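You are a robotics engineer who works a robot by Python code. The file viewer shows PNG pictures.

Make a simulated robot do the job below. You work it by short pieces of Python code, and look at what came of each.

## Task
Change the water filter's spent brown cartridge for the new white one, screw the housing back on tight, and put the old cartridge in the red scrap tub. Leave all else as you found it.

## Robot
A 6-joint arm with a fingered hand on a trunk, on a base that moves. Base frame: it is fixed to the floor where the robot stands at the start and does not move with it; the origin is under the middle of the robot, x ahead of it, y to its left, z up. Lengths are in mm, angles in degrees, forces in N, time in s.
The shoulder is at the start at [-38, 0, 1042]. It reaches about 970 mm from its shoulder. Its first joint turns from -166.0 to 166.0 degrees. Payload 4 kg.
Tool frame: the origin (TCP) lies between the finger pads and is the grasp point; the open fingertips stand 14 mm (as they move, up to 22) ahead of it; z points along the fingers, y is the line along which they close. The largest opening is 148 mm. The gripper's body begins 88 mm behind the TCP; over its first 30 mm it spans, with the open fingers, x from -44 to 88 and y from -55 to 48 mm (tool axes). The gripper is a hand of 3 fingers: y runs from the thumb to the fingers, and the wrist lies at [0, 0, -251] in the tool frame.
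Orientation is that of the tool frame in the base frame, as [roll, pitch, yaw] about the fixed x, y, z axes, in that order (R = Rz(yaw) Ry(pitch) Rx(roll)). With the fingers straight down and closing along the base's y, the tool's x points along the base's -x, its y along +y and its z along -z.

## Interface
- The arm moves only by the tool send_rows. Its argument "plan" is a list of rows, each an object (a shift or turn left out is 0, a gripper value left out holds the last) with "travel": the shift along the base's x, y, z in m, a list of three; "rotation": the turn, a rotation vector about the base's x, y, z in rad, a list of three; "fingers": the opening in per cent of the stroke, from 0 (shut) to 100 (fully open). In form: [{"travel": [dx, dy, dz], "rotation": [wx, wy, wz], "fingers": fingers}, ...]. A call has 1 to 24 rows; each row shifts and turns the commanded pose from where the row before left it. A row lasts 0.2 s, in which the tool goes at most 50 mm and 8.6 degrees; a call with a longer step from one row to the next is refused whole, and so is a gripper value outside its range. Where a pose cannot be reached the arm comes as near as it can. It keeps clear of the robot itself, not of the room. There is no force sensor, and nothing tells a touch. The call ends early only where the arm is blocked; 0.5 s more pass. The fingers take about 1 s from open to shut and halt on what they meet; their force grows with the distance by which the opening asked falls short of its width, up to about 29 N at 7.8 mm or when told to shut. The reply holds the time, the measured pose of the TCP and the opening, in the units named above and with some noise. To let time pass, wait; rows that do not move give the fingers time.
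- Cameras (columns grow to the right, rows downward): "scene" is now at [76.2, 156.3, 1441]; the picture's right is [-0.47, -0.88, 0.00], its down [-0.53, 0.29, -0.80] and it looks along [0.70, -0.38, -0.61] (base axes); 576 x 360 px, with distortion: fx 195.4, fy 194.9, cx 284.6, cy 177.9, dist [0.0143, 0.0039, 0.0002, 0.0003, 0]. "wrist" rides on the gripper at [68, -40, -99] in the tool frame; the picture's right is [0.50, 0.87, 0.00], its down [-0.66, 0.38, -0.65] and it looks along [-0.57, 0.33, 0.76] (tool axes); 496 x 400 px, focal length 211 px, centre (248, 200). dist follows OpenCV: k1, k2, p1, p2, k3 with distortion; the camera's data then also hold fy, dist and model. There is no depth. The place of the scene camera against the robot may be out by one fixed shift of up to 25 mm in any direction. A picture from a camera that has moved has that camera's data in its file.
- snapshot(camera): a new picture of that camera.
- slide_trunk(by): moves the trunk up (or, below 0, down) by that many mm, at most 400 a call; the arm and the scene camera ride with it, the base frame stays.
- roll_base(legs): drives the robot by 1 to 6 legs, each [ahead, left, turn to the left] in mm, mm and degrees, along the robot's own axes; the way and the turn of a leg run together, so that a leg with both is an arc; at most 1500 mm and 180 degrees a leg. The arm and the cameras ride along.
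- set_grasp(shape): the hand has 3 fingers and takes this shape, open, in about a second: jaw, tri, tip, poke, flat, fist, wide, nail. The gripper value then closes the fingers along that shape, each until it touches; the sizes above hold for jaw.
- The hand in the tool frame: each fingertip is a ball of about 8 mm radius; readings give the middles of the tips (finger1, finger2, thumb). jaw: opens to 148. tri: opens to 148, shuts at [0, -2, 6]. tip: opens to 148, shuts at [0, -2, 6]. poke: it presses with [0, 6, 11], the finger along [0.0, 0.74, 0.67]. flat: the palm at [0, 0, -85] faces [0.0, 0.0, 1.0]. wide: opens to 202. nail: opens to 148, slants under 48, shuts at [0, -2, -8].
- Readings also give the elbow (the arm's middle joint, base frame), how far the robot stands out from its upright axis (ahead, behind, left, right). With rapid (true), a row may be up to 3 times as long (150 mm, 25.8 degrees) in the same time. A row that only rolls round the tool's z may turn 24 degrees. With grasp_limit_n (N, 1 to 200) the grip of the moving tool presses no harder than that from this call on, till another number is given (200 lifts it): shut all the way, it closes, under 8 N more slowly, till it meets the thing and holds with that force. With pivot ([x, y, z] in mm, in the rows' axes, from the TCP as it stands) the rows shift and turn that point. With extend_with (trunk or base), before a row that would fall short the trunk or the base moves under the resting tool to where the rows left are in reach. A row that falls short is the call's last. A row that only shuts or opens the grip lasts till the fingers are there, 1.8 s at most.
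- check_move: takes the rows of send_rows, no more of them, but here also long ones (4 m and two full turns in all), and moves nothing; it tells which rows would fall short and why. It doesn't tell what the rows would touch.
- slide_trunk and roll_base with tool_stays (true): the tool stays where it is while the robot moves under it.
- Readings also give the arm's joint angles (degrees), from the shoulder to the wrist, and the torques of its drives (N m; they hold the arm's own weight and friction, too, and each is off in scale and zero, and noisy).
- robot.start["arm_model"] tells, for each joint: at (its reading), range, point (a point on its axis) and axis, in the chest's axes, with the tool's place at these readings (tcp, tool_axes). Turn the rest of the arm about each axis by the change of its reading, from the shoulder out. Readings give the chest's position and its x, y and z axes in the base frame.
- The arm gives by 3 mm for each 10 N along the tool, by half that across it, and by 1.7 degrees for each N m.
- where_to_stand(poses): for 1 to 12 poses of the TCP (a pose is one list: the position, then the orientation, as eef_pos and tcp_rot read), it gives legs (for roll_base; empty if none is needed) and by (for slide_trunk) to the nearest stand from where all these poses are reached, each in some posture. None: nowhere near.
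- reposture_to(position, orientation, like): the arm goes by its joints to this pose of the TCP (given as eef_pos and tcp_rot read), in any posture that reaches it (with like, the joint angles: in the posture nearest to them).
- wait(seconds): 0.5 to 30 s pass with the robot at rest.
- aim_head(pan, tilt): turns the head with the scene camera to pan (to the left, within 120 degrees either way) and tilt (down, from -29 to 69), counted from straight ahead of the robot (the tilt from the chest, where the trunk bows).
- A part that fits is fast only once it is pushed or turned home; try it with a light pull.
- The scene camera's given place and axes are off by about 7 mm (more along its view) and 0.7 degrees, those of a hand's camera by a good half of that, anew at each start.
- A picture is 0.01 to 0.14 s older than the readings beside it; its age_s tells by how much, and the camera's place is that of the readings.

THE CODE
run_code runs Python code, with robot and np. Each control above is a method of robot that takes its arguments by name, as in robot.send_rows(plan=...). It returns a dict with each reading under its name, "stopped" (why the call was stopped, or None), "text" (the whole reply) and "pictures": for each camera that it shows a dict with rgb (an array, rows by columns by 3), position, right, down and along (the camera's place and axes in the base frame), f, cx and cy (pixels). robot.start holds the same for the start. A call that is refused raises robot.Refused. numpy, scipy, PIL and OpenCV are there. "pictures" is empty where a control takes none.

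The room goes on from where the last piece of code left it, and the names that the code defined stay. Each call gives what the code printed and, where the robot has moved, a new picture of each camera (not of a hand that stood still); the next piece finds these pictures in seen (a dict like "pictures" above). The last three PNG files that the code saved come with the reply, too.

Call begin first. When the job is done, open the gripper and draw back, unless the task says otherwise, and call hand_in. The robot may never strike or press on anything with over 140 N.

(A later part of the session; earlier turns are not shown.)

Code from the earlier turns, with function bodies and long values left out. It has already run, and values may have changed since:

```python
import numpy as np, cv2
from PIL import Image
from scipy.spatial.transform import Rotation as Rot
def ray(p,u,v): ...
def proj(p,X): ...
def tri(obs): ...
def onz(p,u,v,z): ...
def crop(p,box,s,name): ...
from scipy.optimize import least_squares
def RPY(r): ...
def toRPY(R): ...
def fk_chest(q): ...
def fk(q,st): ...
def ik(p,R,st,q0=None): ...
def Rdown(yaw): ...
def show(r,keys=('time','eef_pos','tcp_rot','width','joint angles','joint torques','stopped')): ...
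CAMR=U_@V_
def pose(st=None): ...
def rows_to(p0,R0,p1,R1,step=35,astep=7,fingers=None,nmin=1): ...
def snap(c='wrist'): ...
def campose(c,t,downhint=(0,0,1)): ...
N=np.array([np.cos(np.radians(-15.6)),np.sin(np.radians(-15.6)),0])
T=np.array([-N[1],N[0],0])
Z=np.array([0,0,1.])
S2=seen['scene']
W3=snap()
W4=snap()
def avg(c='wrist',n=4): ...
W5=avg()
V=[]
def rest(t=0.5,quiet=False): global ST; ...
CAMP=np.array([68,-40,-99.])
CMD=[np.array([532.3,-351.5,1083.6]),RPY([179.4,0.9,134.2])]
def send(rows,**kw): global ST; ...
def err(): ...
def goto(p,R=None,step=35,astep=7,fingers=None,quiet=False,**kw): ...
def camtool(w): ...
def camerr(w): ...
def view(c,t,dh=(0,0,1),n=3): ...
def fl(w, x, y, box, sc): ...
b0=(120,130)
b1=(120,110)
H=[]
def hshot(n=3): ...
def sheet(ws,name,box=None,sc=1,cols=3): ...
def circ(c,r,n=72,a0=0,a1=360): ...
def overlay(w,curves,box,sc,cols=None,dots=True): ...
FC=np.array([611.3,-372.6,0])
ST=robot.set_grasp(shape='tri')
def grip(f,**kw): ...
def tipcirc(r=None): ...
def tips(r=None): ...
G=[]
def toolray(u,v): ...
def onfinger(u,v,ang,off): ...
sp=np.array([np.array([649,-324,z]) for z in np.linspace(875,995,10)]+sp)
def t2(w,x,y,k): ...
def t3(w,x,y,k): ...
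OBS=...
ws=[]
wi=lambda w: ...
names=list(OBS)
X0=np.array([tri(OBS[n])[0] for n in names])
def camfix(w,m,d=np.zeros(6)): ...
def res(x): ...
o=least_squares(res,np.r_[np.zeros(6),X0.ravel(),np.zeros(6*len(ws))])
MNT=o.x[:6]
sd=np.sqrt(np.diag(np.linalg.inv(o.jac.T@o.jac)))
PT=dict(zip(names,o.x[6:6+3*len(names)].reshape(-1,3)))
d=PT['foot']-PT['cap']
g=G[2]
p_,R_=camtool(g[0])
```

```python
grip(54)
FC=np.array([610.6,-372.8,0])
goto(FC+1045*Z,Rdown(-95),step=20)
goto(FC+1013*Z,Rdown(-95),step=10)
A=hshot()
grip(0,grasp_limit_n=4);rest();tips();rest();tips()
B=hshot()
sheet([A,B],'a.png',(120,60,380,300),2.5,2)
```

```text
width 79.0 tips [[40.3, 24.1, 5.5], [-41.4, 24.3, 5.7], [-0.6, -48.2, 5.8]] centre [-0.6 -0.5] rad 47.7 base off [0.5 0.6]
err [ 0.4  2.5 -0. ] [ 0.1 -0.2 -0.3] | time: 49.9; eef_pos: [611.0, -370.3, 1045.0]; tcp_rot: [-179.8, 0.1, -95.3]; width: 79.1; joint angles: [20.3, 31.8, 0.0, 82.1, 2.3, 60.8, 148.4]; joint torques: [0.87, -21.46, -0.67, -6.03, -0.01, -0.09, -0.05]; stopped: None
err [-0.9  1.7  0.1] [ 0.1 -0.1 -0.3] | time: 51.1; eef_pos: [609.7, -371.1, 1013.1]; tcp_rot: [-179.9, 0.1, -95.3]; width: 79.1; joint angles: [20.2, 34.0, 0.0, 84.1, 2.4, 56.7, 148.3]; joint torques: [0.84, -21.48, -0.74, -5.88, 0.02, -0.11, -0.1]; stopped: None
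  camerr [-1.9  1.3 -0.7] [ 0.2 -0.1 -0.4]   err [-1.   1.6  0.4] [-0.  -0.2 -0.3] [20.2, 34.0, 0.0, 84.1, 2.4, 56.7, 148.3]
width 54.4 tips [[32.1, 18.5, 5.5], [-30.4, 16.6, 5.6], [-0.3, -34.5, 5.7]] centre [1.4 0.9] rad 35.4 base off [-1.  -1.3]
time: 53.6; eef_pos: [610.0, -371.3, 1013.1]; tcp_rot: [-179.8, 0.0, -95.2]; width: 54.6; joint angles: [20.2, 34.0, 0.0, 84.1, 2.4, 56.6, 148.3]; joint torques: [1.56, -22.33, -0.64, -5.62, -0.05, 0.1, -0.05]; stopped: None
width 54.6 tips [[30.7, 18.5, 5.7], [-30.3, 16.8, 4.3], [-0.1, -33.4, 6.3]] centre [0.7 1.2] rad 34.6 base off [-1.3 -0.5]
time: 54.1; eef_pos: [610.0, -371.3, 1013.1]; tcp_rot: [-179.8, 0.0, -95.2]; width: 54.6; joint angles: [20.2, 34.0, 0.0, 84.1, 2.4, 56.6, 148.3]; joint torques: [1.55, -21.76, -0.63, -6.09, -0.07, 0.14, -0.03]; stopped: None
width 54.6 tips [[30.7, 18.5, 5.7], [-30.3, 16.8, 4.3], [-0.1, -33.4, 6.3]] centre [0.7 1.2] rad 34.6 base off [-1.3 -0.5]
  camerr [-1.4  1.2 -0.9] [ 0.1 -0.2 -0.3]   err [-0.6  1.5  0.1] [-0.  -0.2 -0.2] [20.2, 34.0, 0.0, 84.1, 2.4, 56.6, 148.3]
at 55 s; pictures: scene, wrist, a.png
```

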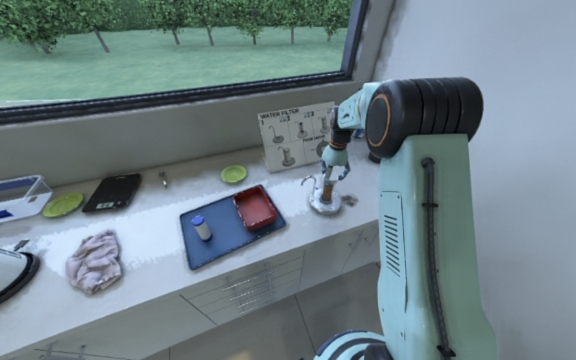

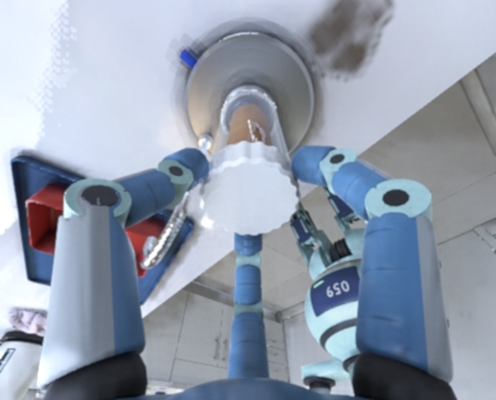

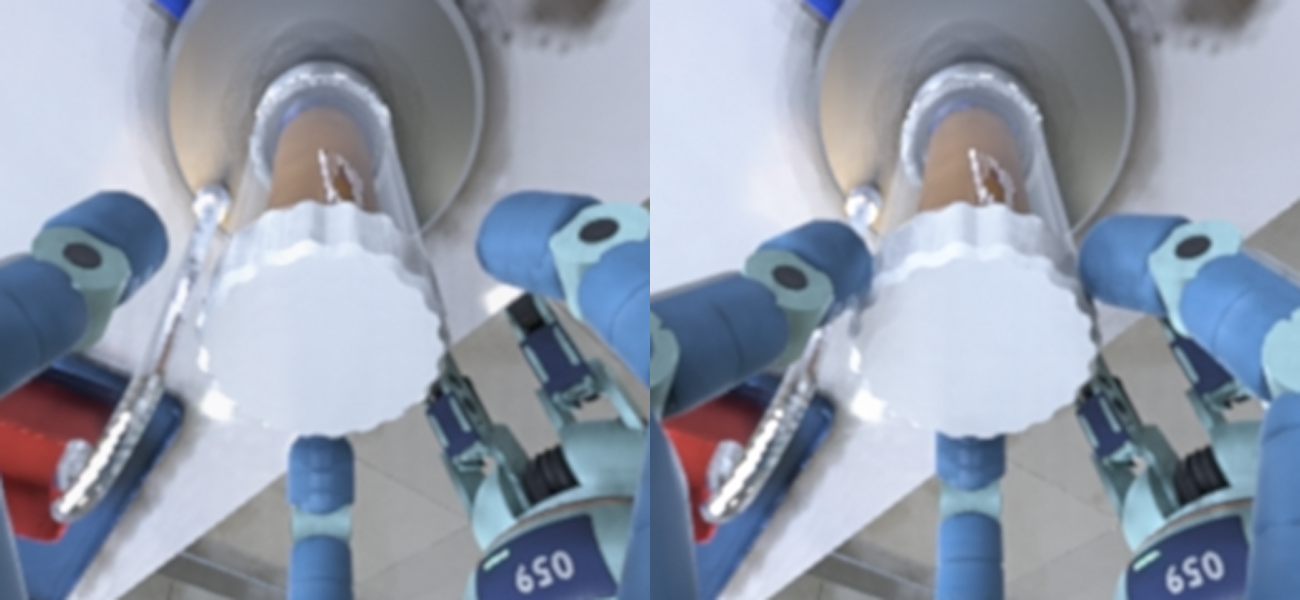

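```python
grip(45,grasp_limit_n=200)
FC=np.array([609.8,-373.8,0])
goto(FC+1013*Z,Rdown(-95))
grip(0);rest();tips()
YAW=-95
def turn(d,step=10,dz=0,n=None,verbose=True):
    global YAW
    n=n or int(np.ceil(abs(d)/step))
    r=send([{'rotation':[0,0,np.radians(d/n)],'travel':[0,0,dz/n/1000]} for _ in range(n)]);YAW+=d
    c,rad,z=tipcirc()
    if verbose:print(f"yaw {YAW:.0f} z {CMD[0][2]:.1f} err",*err(),'w',r['width'],'tq',r['joint torques'],'tipc',c.round(1),round(z,1))
    return r
K=[hshot(2)]
for i in range(6):
    turn(5,step=2.5)
K.append(hshot(2))
sheet(K,'a.png',(120,10,380,300),2.5,2)
```

```text
width 66.0 tips [[35.2, 20.4, 6.7], [-35.2, 20.3, 5.9], [0.4, -40.7, 5.3]] centre [ 0. -0.] rad 40.7 base off [ 0. -0.]
err [-1.   0.8 -0.8] [-0.  -0.2 -0.3] | time: 56.1; eef_pos: [608.8, -373.0, 1012.2]; tcp_rot: [-179.8, 0.0, -95.3]; width: 65.9; joint angles: [20.4, 34.0, 0.0, 84.1, 2.4, 56.7, 148.1]; joint torques: [1.5, -21.54, -0.58, -5.96, 0.06, -0.06, -0.12]; stopped: None
width 52.6 tips [[28.8, 15.4, 4.4], [-29.5, 16.9, 5.3], [0.2, -33.9, 7.0]] centre [-0.8 -0.4] rad 33.5 base off [0.5 0.7]
time: 57.6; eef_pos: [609.6, -372.9, 1012.1]; tcp_rot: [-179.8, 0.1, -95.2]; width: 52.9; joint angles: [20.4, 34.0, 0.0, 84.1, 2.5, 56.6, 148.0]; joint torques: [1.51, -22.23, -0.81, -5.9, -0.16, 0.31, 0.02]; stopped: None
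width 52.9 tips [[28.8, 15.4, 4.4], [-29.5, 16.9, 5.3], [0.2, -33.9, 7.0]] centre [-0.8 -0.4] rad 33.5 base off [0.5 0.7]
  camerr [-1.3  1.2 -1.5] [ 0.1 -0.4 -0.3]   err [-0.2  0.9 -0.9] [ 0.1 -0.2 -0.2] [20.4, 34.0, 0.0, 84.1, 2.5, 56.6, 148.1]
yaw -90 z 1013.0 err [-0.6  0.7 -1.4] [ 0.2 -0.2 -0.8] w 52.5 tq [-0.35, -22.98, -0.75, -6.53, 0.07, 0.12, -0.36] tipc [-1.3  0.2] 5.1
yaw -85 z 1013.0 err [-0.3  1.1 -1.4] [ 0.2  0.  -0.7] w 52.5 tq [-0.91, -22.85, -0.68, -6.9, 0.34, -0.13, -0.32] tipc [-1.  0.] 4.8
yaw -80 z 1013.0 err [-0.8  1.2 -1.6] [ 0.3  0.1 -0.7] w 52.7 tq [0.54, -24.25, -0.96, -6.81, 0.08, -0.35, -0.36] tipc [-1.1  0.4] 4.9
yaw -75 z 1013.0 err [-0.9  1.7 -1.6] [ 0.2 -0.1 -0.4] w 52.6 tq [1.48, -24.08, -0.86, -6.84, -0.12, -0.38, -0.23] tipc [-0.7  0.5] 4.8
yaw -70 z 1013.0 err [ 0.5  2.1 -1.4] [ 0.2 -0.2 -0.1] w 52.9 tq [2.99, -25.5, -0.73, -7.47, -0.29, -0.05, -0.09] tipc [0.7 0.4] 5.0
yaw -65 z 1013.0 err [ 0.7  2.  -1.3] [ 0.2 -0.1 -0.2] w 52.9 tq [1.45, -25.31, -0.72, -8.07, -0.05, -0.27, -0.11] tipc [-0.   0.3] 4.9
  camerr [-0.4  1.7 -0.5] [ 0.3 -0.1 -0.2]   err [ 0.7  2.  -1.4] [ 0.2 -0.1 -0.1] [20.4, 34.1, 0.0, 83.9, 2.6, 56.8, 117.9]
at 64 s; pictures: scene, wrist, a.png
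```

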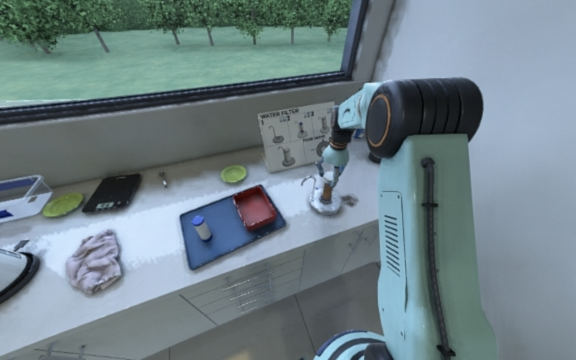

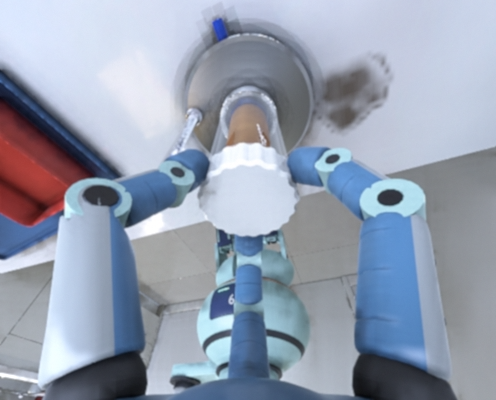

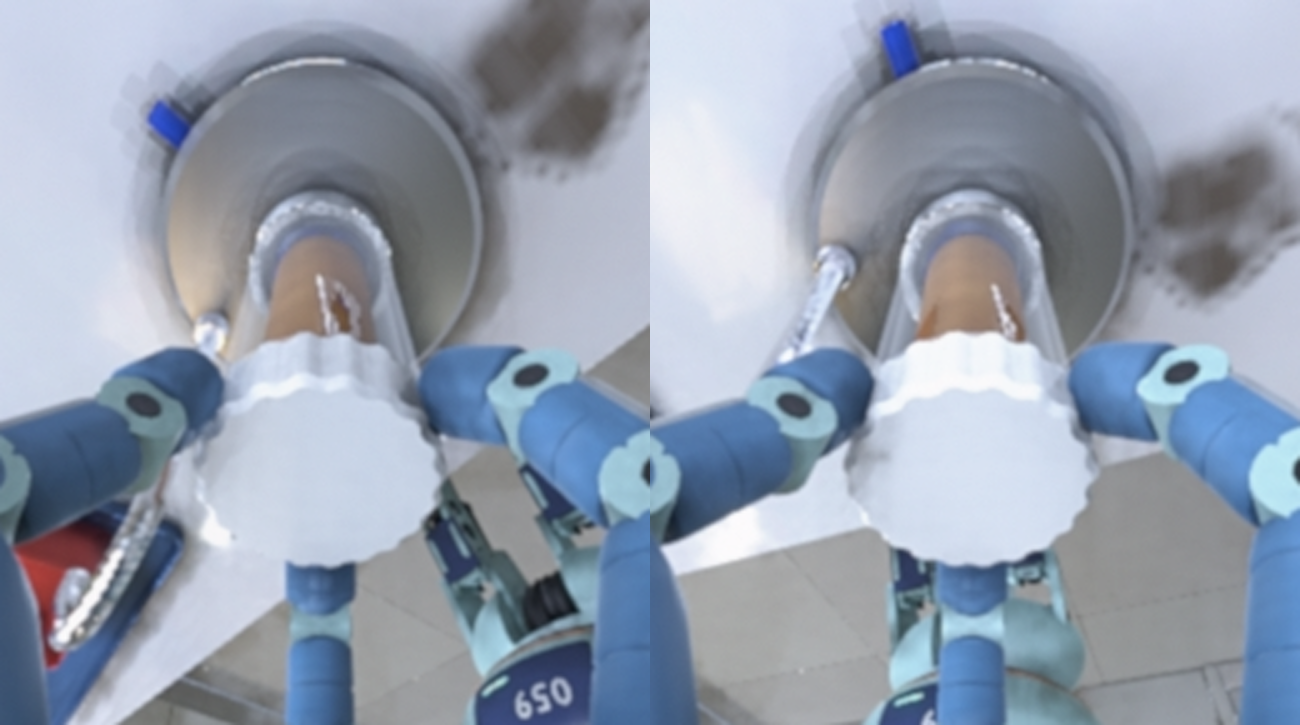

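```python
K=[]
for i in range(7):
    turn(30,step=10)
    K.append(snap())
sheet(K,'a.png',(120,10,380,300),1.4,4)
```

```text
yaw -35 z 1013.0 err [ 0.7  1.9 -1.1] [ 0.1 -0.2  0. ] w 52.9 tq [1.07, -24.68, -0.94, -6.69, 0.0, 0.26, -0.03] tipc [-0.   0.3] 4.9
yaw -5 z 1013.0 err [ 1.   2.1 -0.9] [ 0.1 -0.1 -0.2] w 52.9 tq [-0.12, -24.07, -0.72, -6.66, 0.35, 0.5, -0.05] tipc [-0.2  0.2] 4.8
yaw 25 z 1013.0 err [0.8 1.8 0.1] [ 0.2 -0.   0.1] w 52.9 tq [1.4, -23.85, -0.72, -6.59, -0.01, 0.5, -0.07] tipc [-0.2  0.2] 4.8
yaw 55 z 1013.0 err [0.7 2.  0.2] [ 0.3  0.2 -0.1] w 52.9 tq [1.07, -22.64, -0.46, -5.98, -0.09, 0.47, -0.11] tipc [-0.2  0.2] 4.8
yaw 85 z 1013.0 err [0.6 2.1 0.5] [0.2 0.2 0.2] w 52.9 tq [0.92, -22.98, -0.7, -5.7, -0.11, 0.49, -0.16] tipc [-0.   0.1] 5.0
yaw 115 z 1013.0 err [-1.1  2.2  0.3] [0.  0.2 0.1] w 52.9 tq [2.49, -22.99, -0.61, -5.59, -0.44, 0.42, -0.06] tipc [-0.   0.1] 5.0
yaw 145 z 1013.0 err [-1.2  2.2  0.6] [-0.1  0.1  0.2] w 52.9 tq [1.64, -23.13, -0.94, -5.4, -0.27, 0.47, -0.11] tipc [-0.   0.1] 5.0
at 71 s; pictures: scene, wrist, a.png
```

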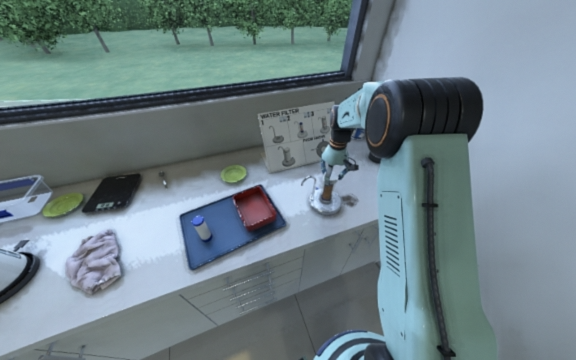

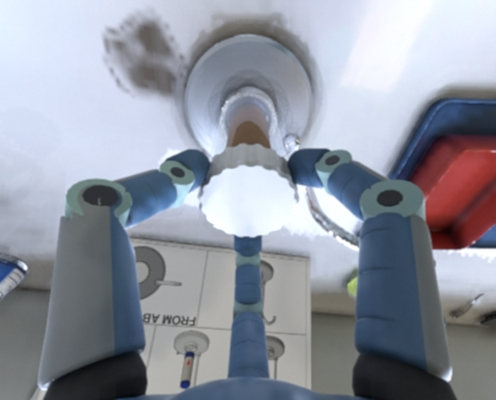

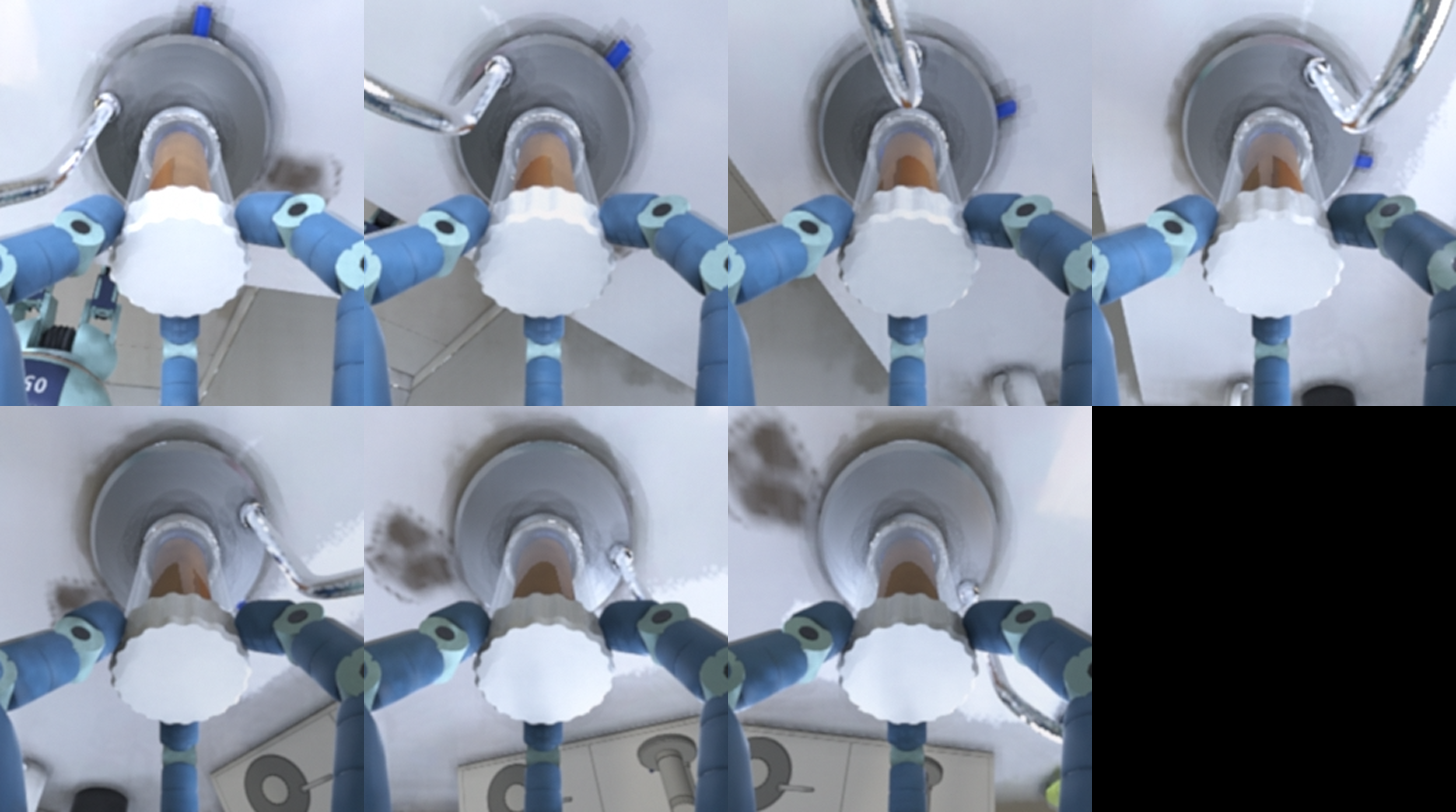

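```python
def dz(d,n=1):
    r=send([{'travel':[0,0,d/n/1000]} for _ in range(n)]+[{'travel':[0,0,0]}])
    c,rad,z=tipcirc()
    print(f"z {CMD[0][2]:.1f} meas {r['eef_pos'][2]} err",*err(),'w',r['width'],'tq',r['joint torques'],'tipc',c.round(1),round(z,1))
dz(2);dz(2);dz(2)
```

```text
z 1015.0 meas 1013.8 err [-1.2  2.1 -1.2] [-0.   0.1  0.2] w 52.8 tq [2.72, -25.58, -0.66, -6.66, -0.45, 0.48, -0.16] tipc [-0.4  0.3] 4.9
z 1017.0 meas 1014.6 err [ 0.9  1.3 -2.4] [-0.   0.1  0. ] w 52.7 tq [3.63, -27.91, -0.57, -7.59, -0.52, 0.43, -0.09] tipc [-0.   0.4] 5.1
z 1019.0 meas 1014.8 err [ 1.   1.1 -4.2] [0.  0.2 0. ] w 52.7 tq [2.99, -30.12, -0.61, -9.05, -0.47, -0.06, -0.1] tipc [0.  0.5] 4.9
at 73 s; pictures: scene, wrist
```

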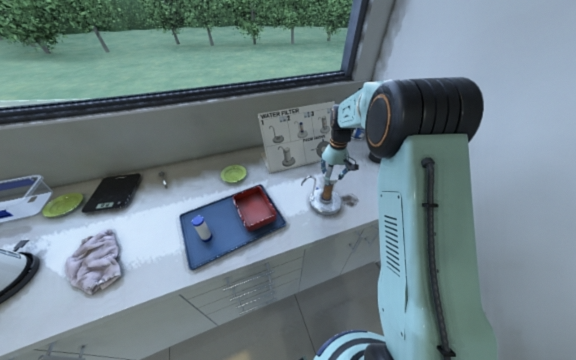

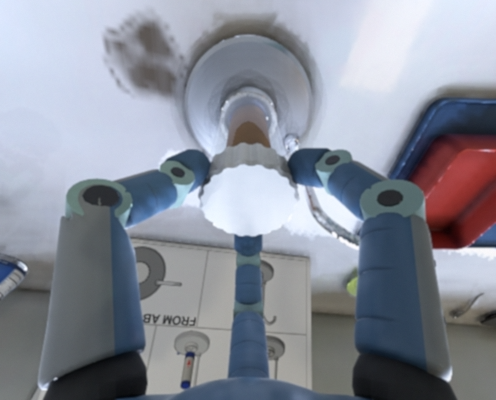

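```python
dz(-4.5)
FC=np.array([610.3,-373.2,0])
def regrip(yaw,z,open_=50,close=True):
    global YAW
    grip(open_)
    goto(np.r_[CMD[0][:2],1052],step=20,quiet=True)
    d=yaw-YAW;n=int(np.ceil(abs(d)/20))
    if n: send([{'rotation':[0,0,np.radians(d/n)]} for _ in range(n)])
    YAW=yaw
    goto(FC+z*Z,Rdown(yaw),step=13)
    if close:
        grip(0);print('err',*err(),ST['joint torques'])
regrip(-95,1015)
TOT=240
for i in range(8):
    turn(30,step=10,dz=0.33+(1.0 if i==0 else 0));TOT+=30
```

```text
z 1014.5 meas 1014.5 err [0.9 1.2 0. ] [-0.1  0.1  0. ] w 52.7 tq [2.9, -24.95, -0.29, -7.31, -0.55, 0.4, -0.09] tipc [0.  0.5] 4.9
width 73.8 tips [[39.2, 22.2, 6.3], [-39.7, 21.6, 5.5], [-0.2, -45.0, 6.1]] centre [-0.1  0.1] rad 45.1 base off [0.1 0. ]
err [-0.4  0.4 -0. ] [0.2 0.1 0.1] | time: 79.5; eef_pos: [609.9, -372.8, 1015.0]; tcp_rot: [179.9, 0.2, -94.9]; width: 73.8; joint angles: [20.2, 34.1, 0.0, 83.4, 2.4, 57.4, 147.9]; joint torques: [1.1, -21.22, -0.88, -6.04, 0.02, -0.13, -0.1]; stopped: None
width 53.5 tips [[30.5, 17.7, 5.7], [-30.2, 17.4, 6.2], [0.0, -33.7, 5.0]] centre [0.2 0.9] rad 34.6 base off [-0.9 -0.2]
err [-0.5  0.5 -0.2] [0.2 0.1 0.1] [1.1, -21.63, -0.64, -6.48, 0.03, -0.08, -0.07]
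yaw -65 z 1016.3 err [-0.5  0.4 -1.7] [0.1 0.2 0.3] w 53.1 tq [3.04, -23.61, -0.57, -6.69, -0.47, -0.23, -0.09] tipc [-0.8  0.9] 4.5
yaw -35 z 1016.7 err [-1.4  1.5 -0.8] [0.2 0.1 0.2] w 53.1 tq [3.05, -24.96, -0.97, -7.14, -0.43, -0.04, -0.09] tipc [-0.8  0.9] 4.5
yaw -5 z 1017.0 err [-1.8  1.6 -0.9] [ 0.1  0.3 -0.1] w 53.1 tq [1.57, -24.73, -0.75, -7.91, -0.07, -0.54, -0.07] tipc [-0.8  0.9] 4.4
yaw 25 z 1017.3 err [-0.3  2.1 -1.3] [ 0.2  0.1 -0.1] w 53.1 tq [1.16, -24.6, -0.76, -8.04, 0.16, -0.59, -0.03] tipc [-0.8  0.9] 4.4
yaw 55 z 1017.7 err [-0.4  1.6 -1.3] [ 0.   0.4 -0.3] w 52.7 tq [1.11, -25.39, -0.88, -7.75, 0.14, -0.23, -0.08] tipc [-0.8 -0.1] 4.8
yaw 85 z 1018.0 err [-0.8  0.3 -2.5] [0.  0.3 0. ] w 52.7 tq [-1.0, -23.92, -0.64, -7.39, 0.53, -0.16, -0.06] tipc [-0.5 -0.3] 5.0
yaw 115 z 1018.3 err [-0.7  0.  -2.4] [-0.1  0.2  0.1] w 52.6 tq [-0.98, -24.95, -0.5, -8.11, 0.58, -0.14, -0.05] tipc [-0.7 -0.4] 5.2
yaw 145 z 1018.6 err [-0.3  1.5 -2.1] [-0.2  0.3  0. ] w 52.6 tq [-0.69, -25.97, -0.7, -7.74, 0.45, -0.33, -0.05] tipc [-0.3 -0.6] 5.1
at 89 s; pictures: scene, wrist
```

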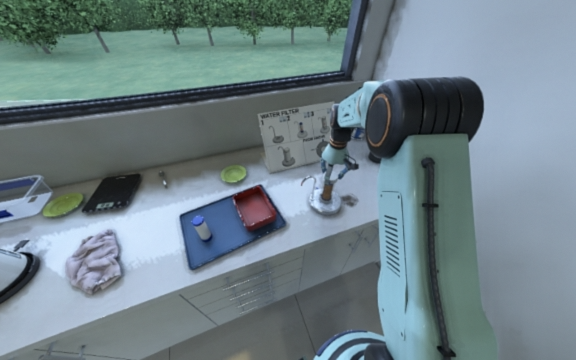

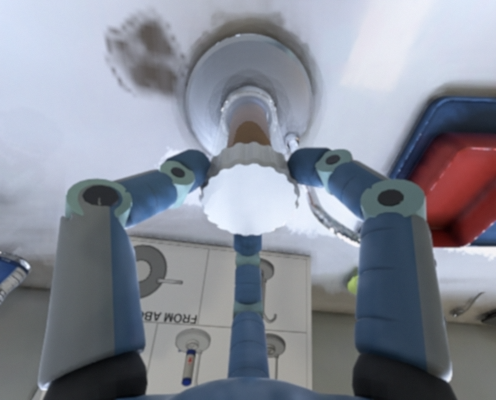

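```python
dz(2);print(TOT)
dz(-4)
regrip(-95,1017)
for i in range(8):
    turn(30,step=10,dz=0.25+(2.0 if i==0 else 0));TOT+=30
```

```text
z 1020.6 meas 1016.6 err [-0.3  1.5 -4. ] [-0.2  0.3  0.3] w 52.6 tq [-0.63, -26.99, -0.66, -8.44, 0.49, -0.29, -0.13] tipc [-0.3 -0.6] 5.1
480
z 1016.6 meas 1016.4 err [-0.4  1.7 -0.2] [-0.4  0.1  0.2] w 52.6 tq [-1.76, -22.27, -0.75, -6.41, 0.74, 0.27, -0.05] tipc [-0.8 -0.3] 5.0
width 74.3 tips [[38.1, 21.5, 5.5], [-39.0, 22.5, 6.6], [0.5, -45.9, 5.6]] centre [-0.7 -1. ] rad 44.9 base off [ 0.  -1.3]
err [ 0.2  1.3 -0.3] [-0.  -0.   0.2] | time: 95.3; eef_pos: [610.5, -371.9, 1016.7]; tcp_rot: [-180.0, 0.0, -94.8]; width: 74.0; joint angles: [20.3, 34.1, 0.0, 83.3, 2.5, 57.6, 147.8]; joint torques: [1.17, -22.11, -0.69, -5.77, 0.05, -0.08, -0.1]; stopped: None
width 53.0 tips [[28.7, 16.7, 5.8], [-28.9, 16.6, 5.2], [-0.4, -32.8, 5.3]] centre [-0.1  0.3] rad 33.1 base off [-0.3  0.1]
err [ 0.3  1.7 -0.5] [-0.  -0.1  0.2] [1.74, -22.91, -0.35, -6.46, -0.16, -0.08, -0.01]
yaw -65 z 1019.2 err [ 0.2  1.6 -2.1] [ 0.2 -0.   0.1] w 52.6 tq [3.26, -26.94, -0.72, -8.94, -0.31, -0.34, -0.12] tipc [0.7 0.8] 5.1
yaw -35 z 1019.5 err [-0.2  1.1 -2.6] [ 0.2 -0.  -0. ] w 52.6 tq [3.14, -27.52, -0.7, -8.69, -0.35, -0.5, -0.02] tipc [-0.3  0.2] 5.2
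yaw -5 z 1019.8 err [-0.6  1.2 -2.6] [ 0.2  0.1 -0.2] w 52.6 tq [1.74, -27.45, -0.71, -8.59, -0.26, -0.37, -0.09] tipc [-0.3  0.2] 5.2
yaw 25 z 1020.0 err [-1.7  1.3 -2.8] [ 0.   0.1 -0.2] w 52.6 tq [1.26, -27.26, -0.78, -9.05, -0.04, -0.4, -0.07] tipc [-0.3  0.2] 5.2
yaw 55 z 1020.3 err [-1.7  1.  -2.9] [-0.   0.1 -0.1] w 52.6 tq [1.11, -26.88, -0.48, -9.04, 0.04, -0.46, -0.07] tipc [-0.3  0.2] 5.2
yaw 85 z 1020.5 err [-1.4  0.7 -3.5] [ 0.   0.1 -0.1] w 52.7 tq [1.34, -27.28, -0.59, -9.41, -0.03, -0.36, -0.08] tipc [-0.3  0.2] 5.2
yaw 115 z 1020.8 err [-1.2  0.7 -3.6] [-0.   0.3  0. ] w 52.7 tq [-0.06, -27.44, -0.47, -8.87, 0.26, -0.42, -0.03] tipc [-0.3  0.2] 5.2
yaw 145 z 1021.0 err [-0.6  0.2 -2.4] [0.1 0.2 0. ] w 52.5 tq [1.4, -28.75, -0.9, -9.72, 0.14, -0.51, -0.04] tipc [-0.3  0.2] 5.2
at 105 s; pictures: scene, wrist
```

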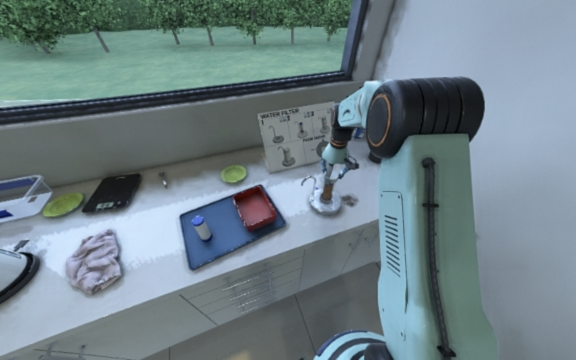

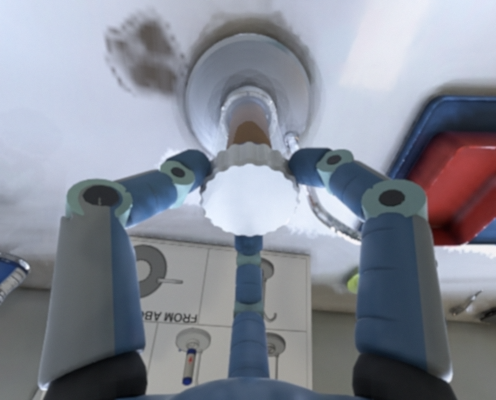

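```python
dz(-2.8)
regrip(-95,1018.3)
for i in range(8):
    r=turn(30,step=10,dz=0.2+(2.3 if i==0 else 0));TOT+=30
    if i>0 and r['joint torques'][1]>-24.5 and err()[0][2]>-1.2: print('free?',TOT);break
```

```text
z 1018.2 meas 1018.3 err [-0.7  0.3  0.1] [ 0.1  0.  -0.1] w 52.5 tq [0.97, -24.54, -0.59, -7.12, -0.07, -0.02, 0.01] tipc [-0.3  0.2] 5.2
width 74.1 tips [[39.6, 22.2, 5.3], [-38.5, 22.8, 5.6], [0.3, -45.3, 6.1]] centre [ 0.4 -0.2] rad 45.1 base off [-0.4  0.1]
err [ 0.4  1.3 -1.9] [ 0.2 -0.   0.1] | time: 111.8; eef_pos: [610.7, -371.9, 1016.4]; tcp_rot: [180.0, 0.2, -94.9]; width: 74.1; joint angles: [20.3, 33.9, 0.0, 83.3, 2.4, 57.8, 147.8]; joint torques: [1.41, -21.94, -0.74, -5.44, 0.08, -0.09, -0.06]; stopped: None
width 53.7 tips [[30.2, 16.8, 4.3], [-29.5, 16.5, 5.2], [0.3, -33.7, 4.8]] centre [0.4 0.3] rad 34.0 base off [-0.4 -0.4]
err [-0.1  1.2 -1.1] [ 0.1 -0.1  0.3] [1.74, -22.3, -0.73, -6.21, -0.2, 0.29, -0.12]
yaw -65 z 1020.8 err [-1.2  2.2 -3.4] [0.1 0.2 0. ] w 53.5 tq [1.01, -26.93, -0.65, -8.28, -0.12, -0.27, -0.01] tipc [0.2 0.2] 4.9
yaw -35 z 1021.0 err [-1.5  2.5 -3.3] [ 0.   0.2 -0.1] w 53.4 tq [0.96, -27.19, -0.59, -8.59, -0.02, -0.29, -0.04] tipc [0.2 0.2] 4.5
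yaw -5 z 1021.2 err [-1.3  0.8 -3.2] [ 0.1  0.2 -0.1] w 53.4 tq [1.14, -27.6, -0.85, -9.14, 0.11, -0.4, -0.11] tipc [0.2 0.2] 4.5
yaw 25 z 1021.4 err [-1.5  0.5 -3.2] [-0.1  0.2  0. ] w 53.4 tq [0.7, -27.63, -0.71, -8.95, 0.07, -0.43, -0.05] tipc [0.4 0.3] 4.5
yaw 55 z 1021.6 err [-0.7  0.8 -2.1] [-0.2  0.1  0. ] w 53.4 tq [1.41, -26.9, -0.71, -9.12, 0.1, -0.31, -0.05] tipc [0.4 0.3] 4.5
yaw 85 z 1021.8 err [-0.5  0.4 -2. ] [-0.1  0.  -0.2] w 53.4 tq [1.21, -26.82, -0.56, -8.81, 0.13, -0.24, -0.07] tipc [0.4 0.3] 4.5
yaw 115 z 1022.0 err [-0.1  1.2  1.3] [-0.   0.1  0. ] w 53.3 tq [1.11, -22.42, -0.65, -6.1, -0.04, -0.05, -0.02] tipc [0.4 0.3] 4.5
free? 930
at 120 s; pictures: scene, wrist
```

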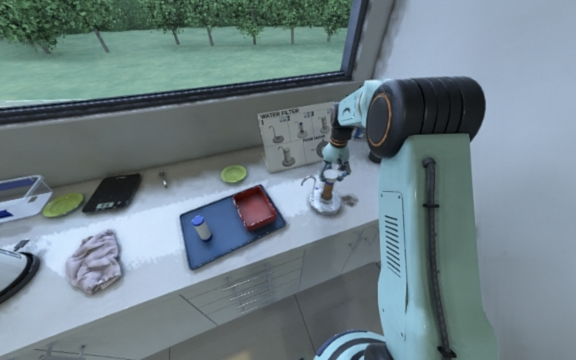

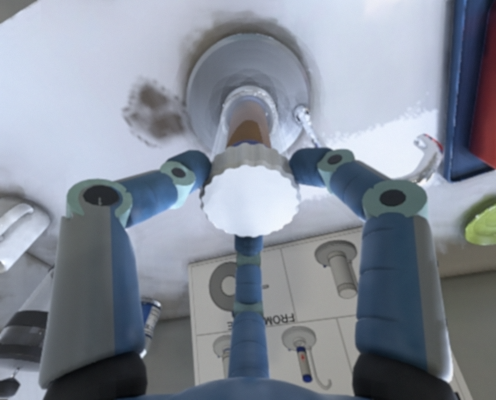

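```python
HOUS_FREE=dict(cmd=CMD[0].copy(),meas=np.array(ST['eef_pos']),yaw=YAW)
L=[hshot(2)];LS=[avg('scene',3)]
for d in (8,20,40):
    dz(d,n=max(2,d//6));L.append(hshot(2));LS.append(avg('scene',3))
sheet(L,'a.png',(160,10,340,260),2,4)
sheet(LS,'b.png',(295,130,365,220),5,4)
```

```text
camerr [ 0.2  2.1 -0.4] [-0.2  0.2 -0.2]   err [-0.2  1.3  1.4] [ 0.1  0.  -0.2] [20.2, 33.6, 0.0, 83.0, 2.1, 58.3, -61.6]
z 1030.0 meas 1030.2 err [-1.   1.1  0.2] [ 0.  -0.1 -0.2] w 53.3 tq [1.0, -22.13, -0.75, -6.28, 0.01, 0.01, 0.0] tipc [0.4 0.3] 4.5
  camerr [-1.2  1.7 -0.5] [-0.2  0.2 -0.3]   err [-0.9  1.1  0.2] [ 0.1 -0.  -0.2] [20.2, 32.9, 0.0, 82.8, 2.1, 59.2, -61.6]
z 1050.0 meas 1050.8 err [-1.1  0.5  0.8] [ 0.  -0.1 -0.2] w 53.3 tq [1.26, -21.09, -0.53, -6.2, 0.05, -0.01, -0.01] tipc [0.4 0.3] 4.5
  camerr [-0.4  1.9 -2. ] [-0.1  0.2 -0.3]   err [-0.1  1.1 -0.7] [ 0.1 -0.  -0.2] [20.3, 31.8, 0.0, 81.4, 2.1, 61.8, -61.5]
z 1090.0 meas 1090.4 err [-0.1  0.   0.4] [ 0.  -0.1 -0.2] w 53.3 tq [1.63, -20.87, -0.66, -7.14, 0.03, 0.04, -0.1] tipc [-0.1  1. ] 4.9
  camerr [-0.7  1.7  0.6] [-0.2  0.2 -0.4]   err [ 0.  -0.2 -0. ] [ 0.1 -0.  -0.2] [20.5, 29.6, 0.0, 78.1, 2.0, 67.3, -61.5]
at 126 s; pictures: scene, wrist, a.png, b.png
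```

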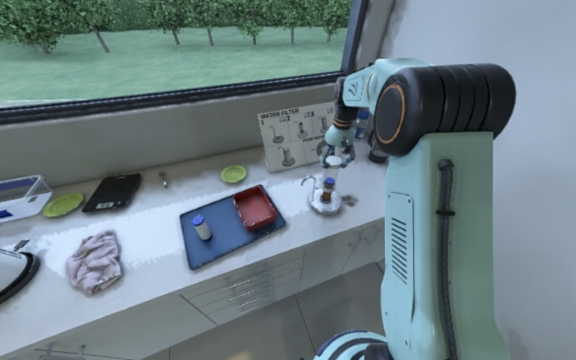

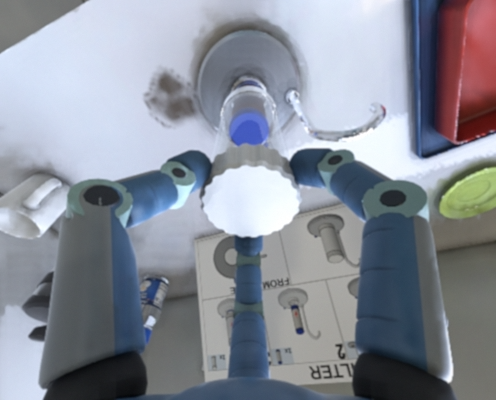

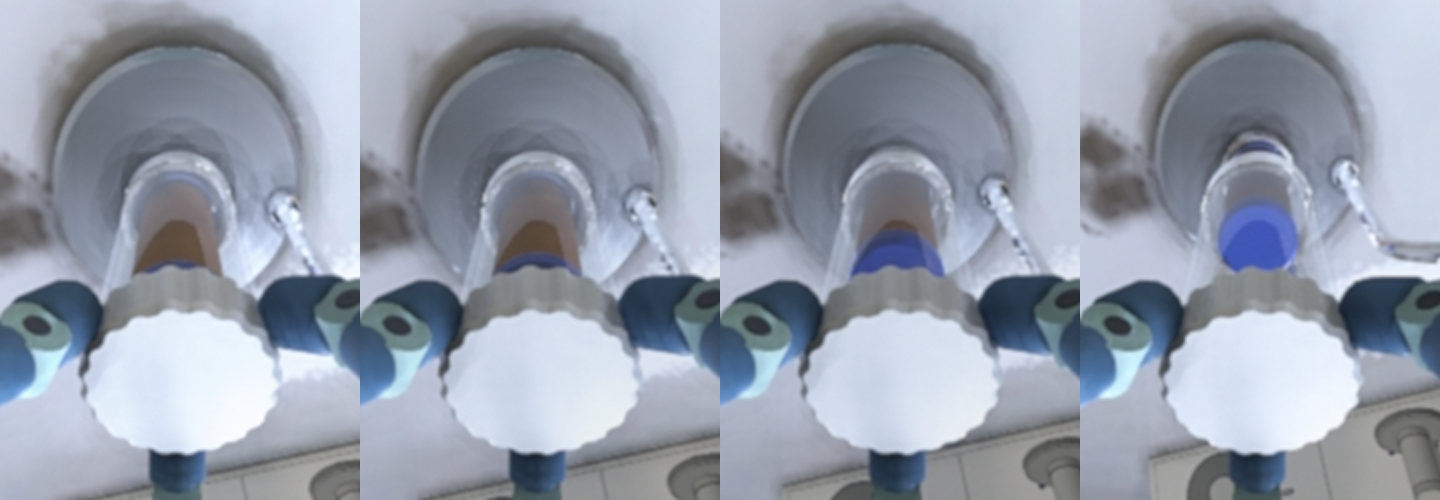

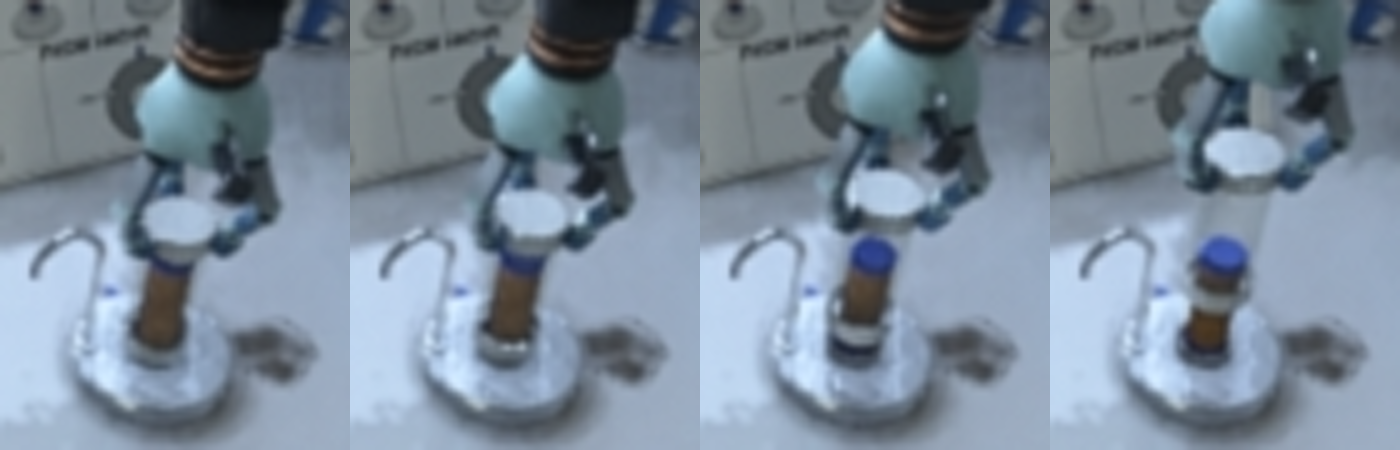

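```python
for d in (35,25,35):
    dz(d,n=max(2,d//8));L.append(hshot(2));LS.append(avg('scene',3))
sheet(L[4:],'a.png',(160,10,340,260),2.6,3)
sheet(LS[4:],'b.png',(295,110,365,220),6,3)
```

```text
z 1125.0 meas 1126.2 err [-1.4  0.2  1.2] [ 0.  -0.1 -0.2] w 53.0 tq [0.65, -21.13, -0.65, -6.54, 0.01, 0.08, -0.03] tipc [-0.1  1. ] 4.9
  camerr [-0.9  1.   1.2] [-0.1  0.2 -0.3]   err [-1.3  0.2  1. ] [ 0.1 -0.  -0.2] [20.6, 28.0, 0.0, 74.7, 1.9, 72.2, -61.5]
z 1150.0 meas 1152.6 err [0.  1.4 2.6] [ 0.1  0.  -0.2] w 53.1 tq [1.14, -20.4, -0.85, -7.08, 0.06, -0.01, -0.04] tipc [0.4 1.2] 4.9
  camerr [-0.1  2.3  1.6] [-0.1  0.3 -0.3]   err [0.1 1.2 2.4] [ 0.1 -0.  -0.2] [20.6, 27.4, 0.0, 71.7, 1.9, 75.9, -61.3]
z 1185.0 meas 1185.6 err [-0.9  2.4  0.6] [ 0.  -0.1 -0.2] w 53.1 tq [1.06, -20.6, -0.81, -7.01, 0.01, 0.01, -0.05] tipc [0.4 1.2] 4.9
  camerr [-0.1  2.3  0.1] [-0.2  0.2 -0.4]   err [-0.8  2.4  0.2] [ 0.1 -0.  -0.2] [20.7, 26.7, 0.0, 67.1, 1.9, 81.2, -61.2]
at 130 s; pictures: scene, wrist, a.png, b.png
```

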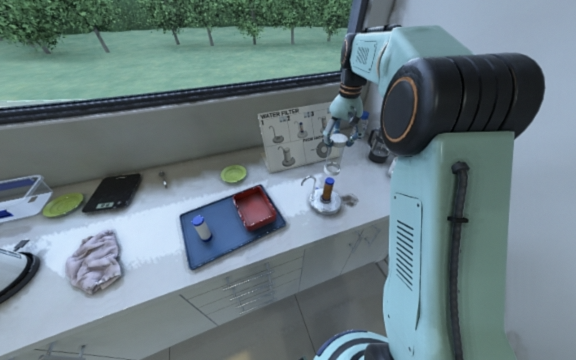

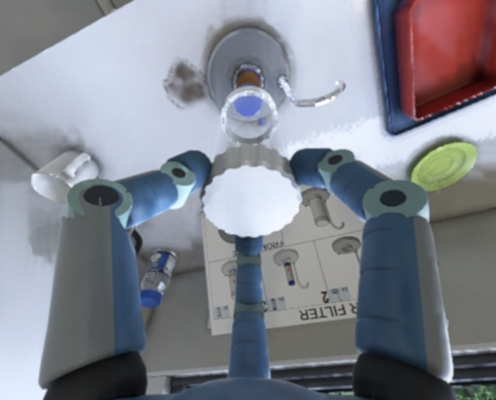

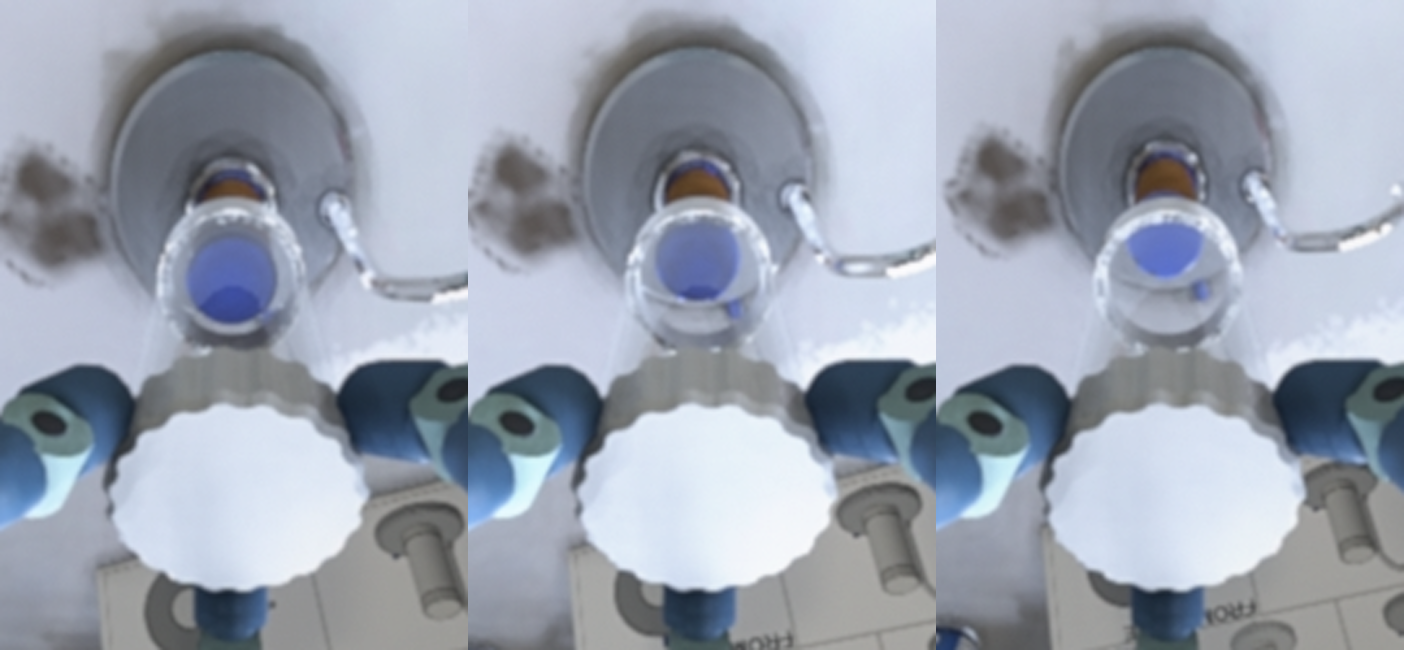

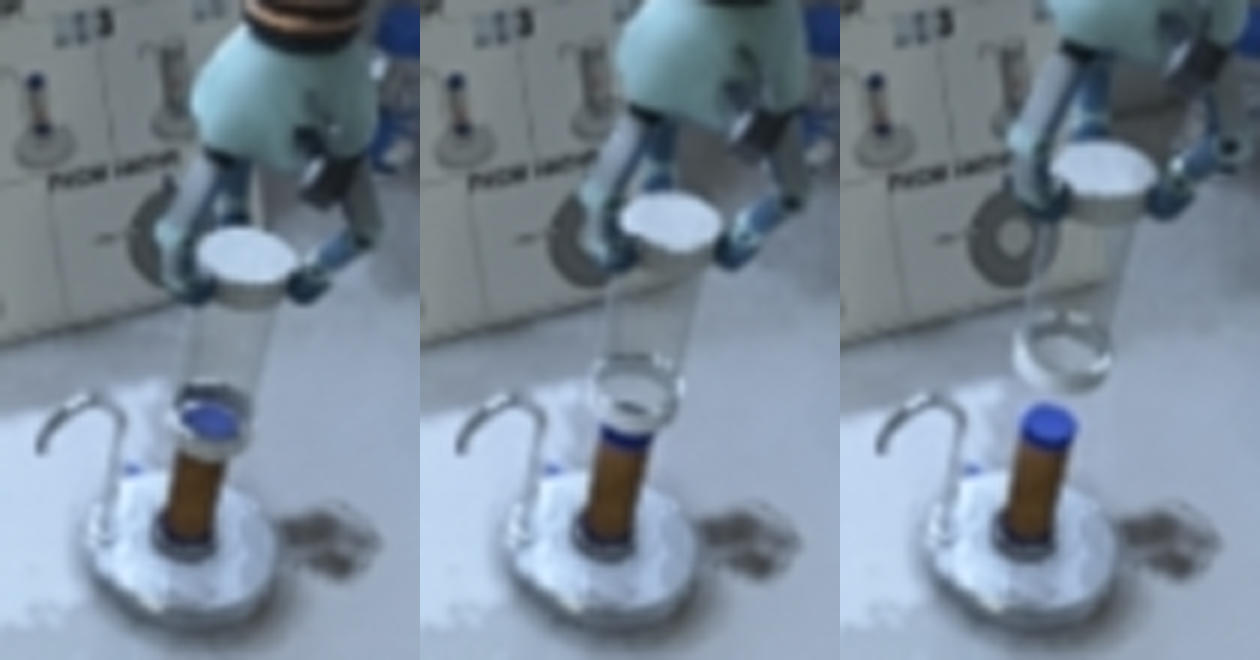

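```python
def cf(w): return camfix(w,MNT)
def nt(X): return (round(float(X@N)),round(float(X@T)),round(float(X[2])))
def topview(w,z,name=None,nr=(450,1000),tr=(-650,450),sc=1.2,fix=True):
    w=cf(w) if fix else w
    tt=np.arange(tr[1],tr[0],-1/sc);nn=np.arange(nr[1],nr[0],-1/sc)
    TT,NN=np.meshgrid(tt,nn);X=NN[...,None]*N+TT[...,None]*T+z*Z
    c=(X-w['position']);d=c@w['along']
    u=w['cx']+w['f']*(c@w['right'])/d;v=w['cy']+w['f']*(c@w['down'])/d
    if 'dist' in w:
        uv=proj(w,X.reshape(-1,3)).reshape(*d.shape,2);u,v=uv[...,0],uv[...,1]
    u[d<1]=-1
    im=cv2.remap(w['rgb'],u.astype(np.float32),v.astype(np.float32),cv2.INTER_CUBIC)
    for t in range(-600,500,100):
        x=int((tr[1]-t)*sc);cv2.line(im,(x,0),(x,12),(255,0,0),1);cv2.putText(im,str(t),(x,24),0,.4,(255,0,0),1)
        for n in range(500,1000,100): cv2.circle(im,(x,int((nr[1]-n)*sc)),2,(255,0,0),-1)
    for n in range(500,1000,100): cv2.putText(im,str(n),(2,int((nr[1]-n)*sc)),0,.4,(255,0,0),1)
    if name: Image.fromarray(im).save(name)
    return im
Image.fromarray(np.vstack([topview(L[-1],853),topview(S2,853,fix=False)])).save('a.png')
print(nt(FC))
```

```text
(688, -195, 0)
at 130 s; pictures: a.png
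```

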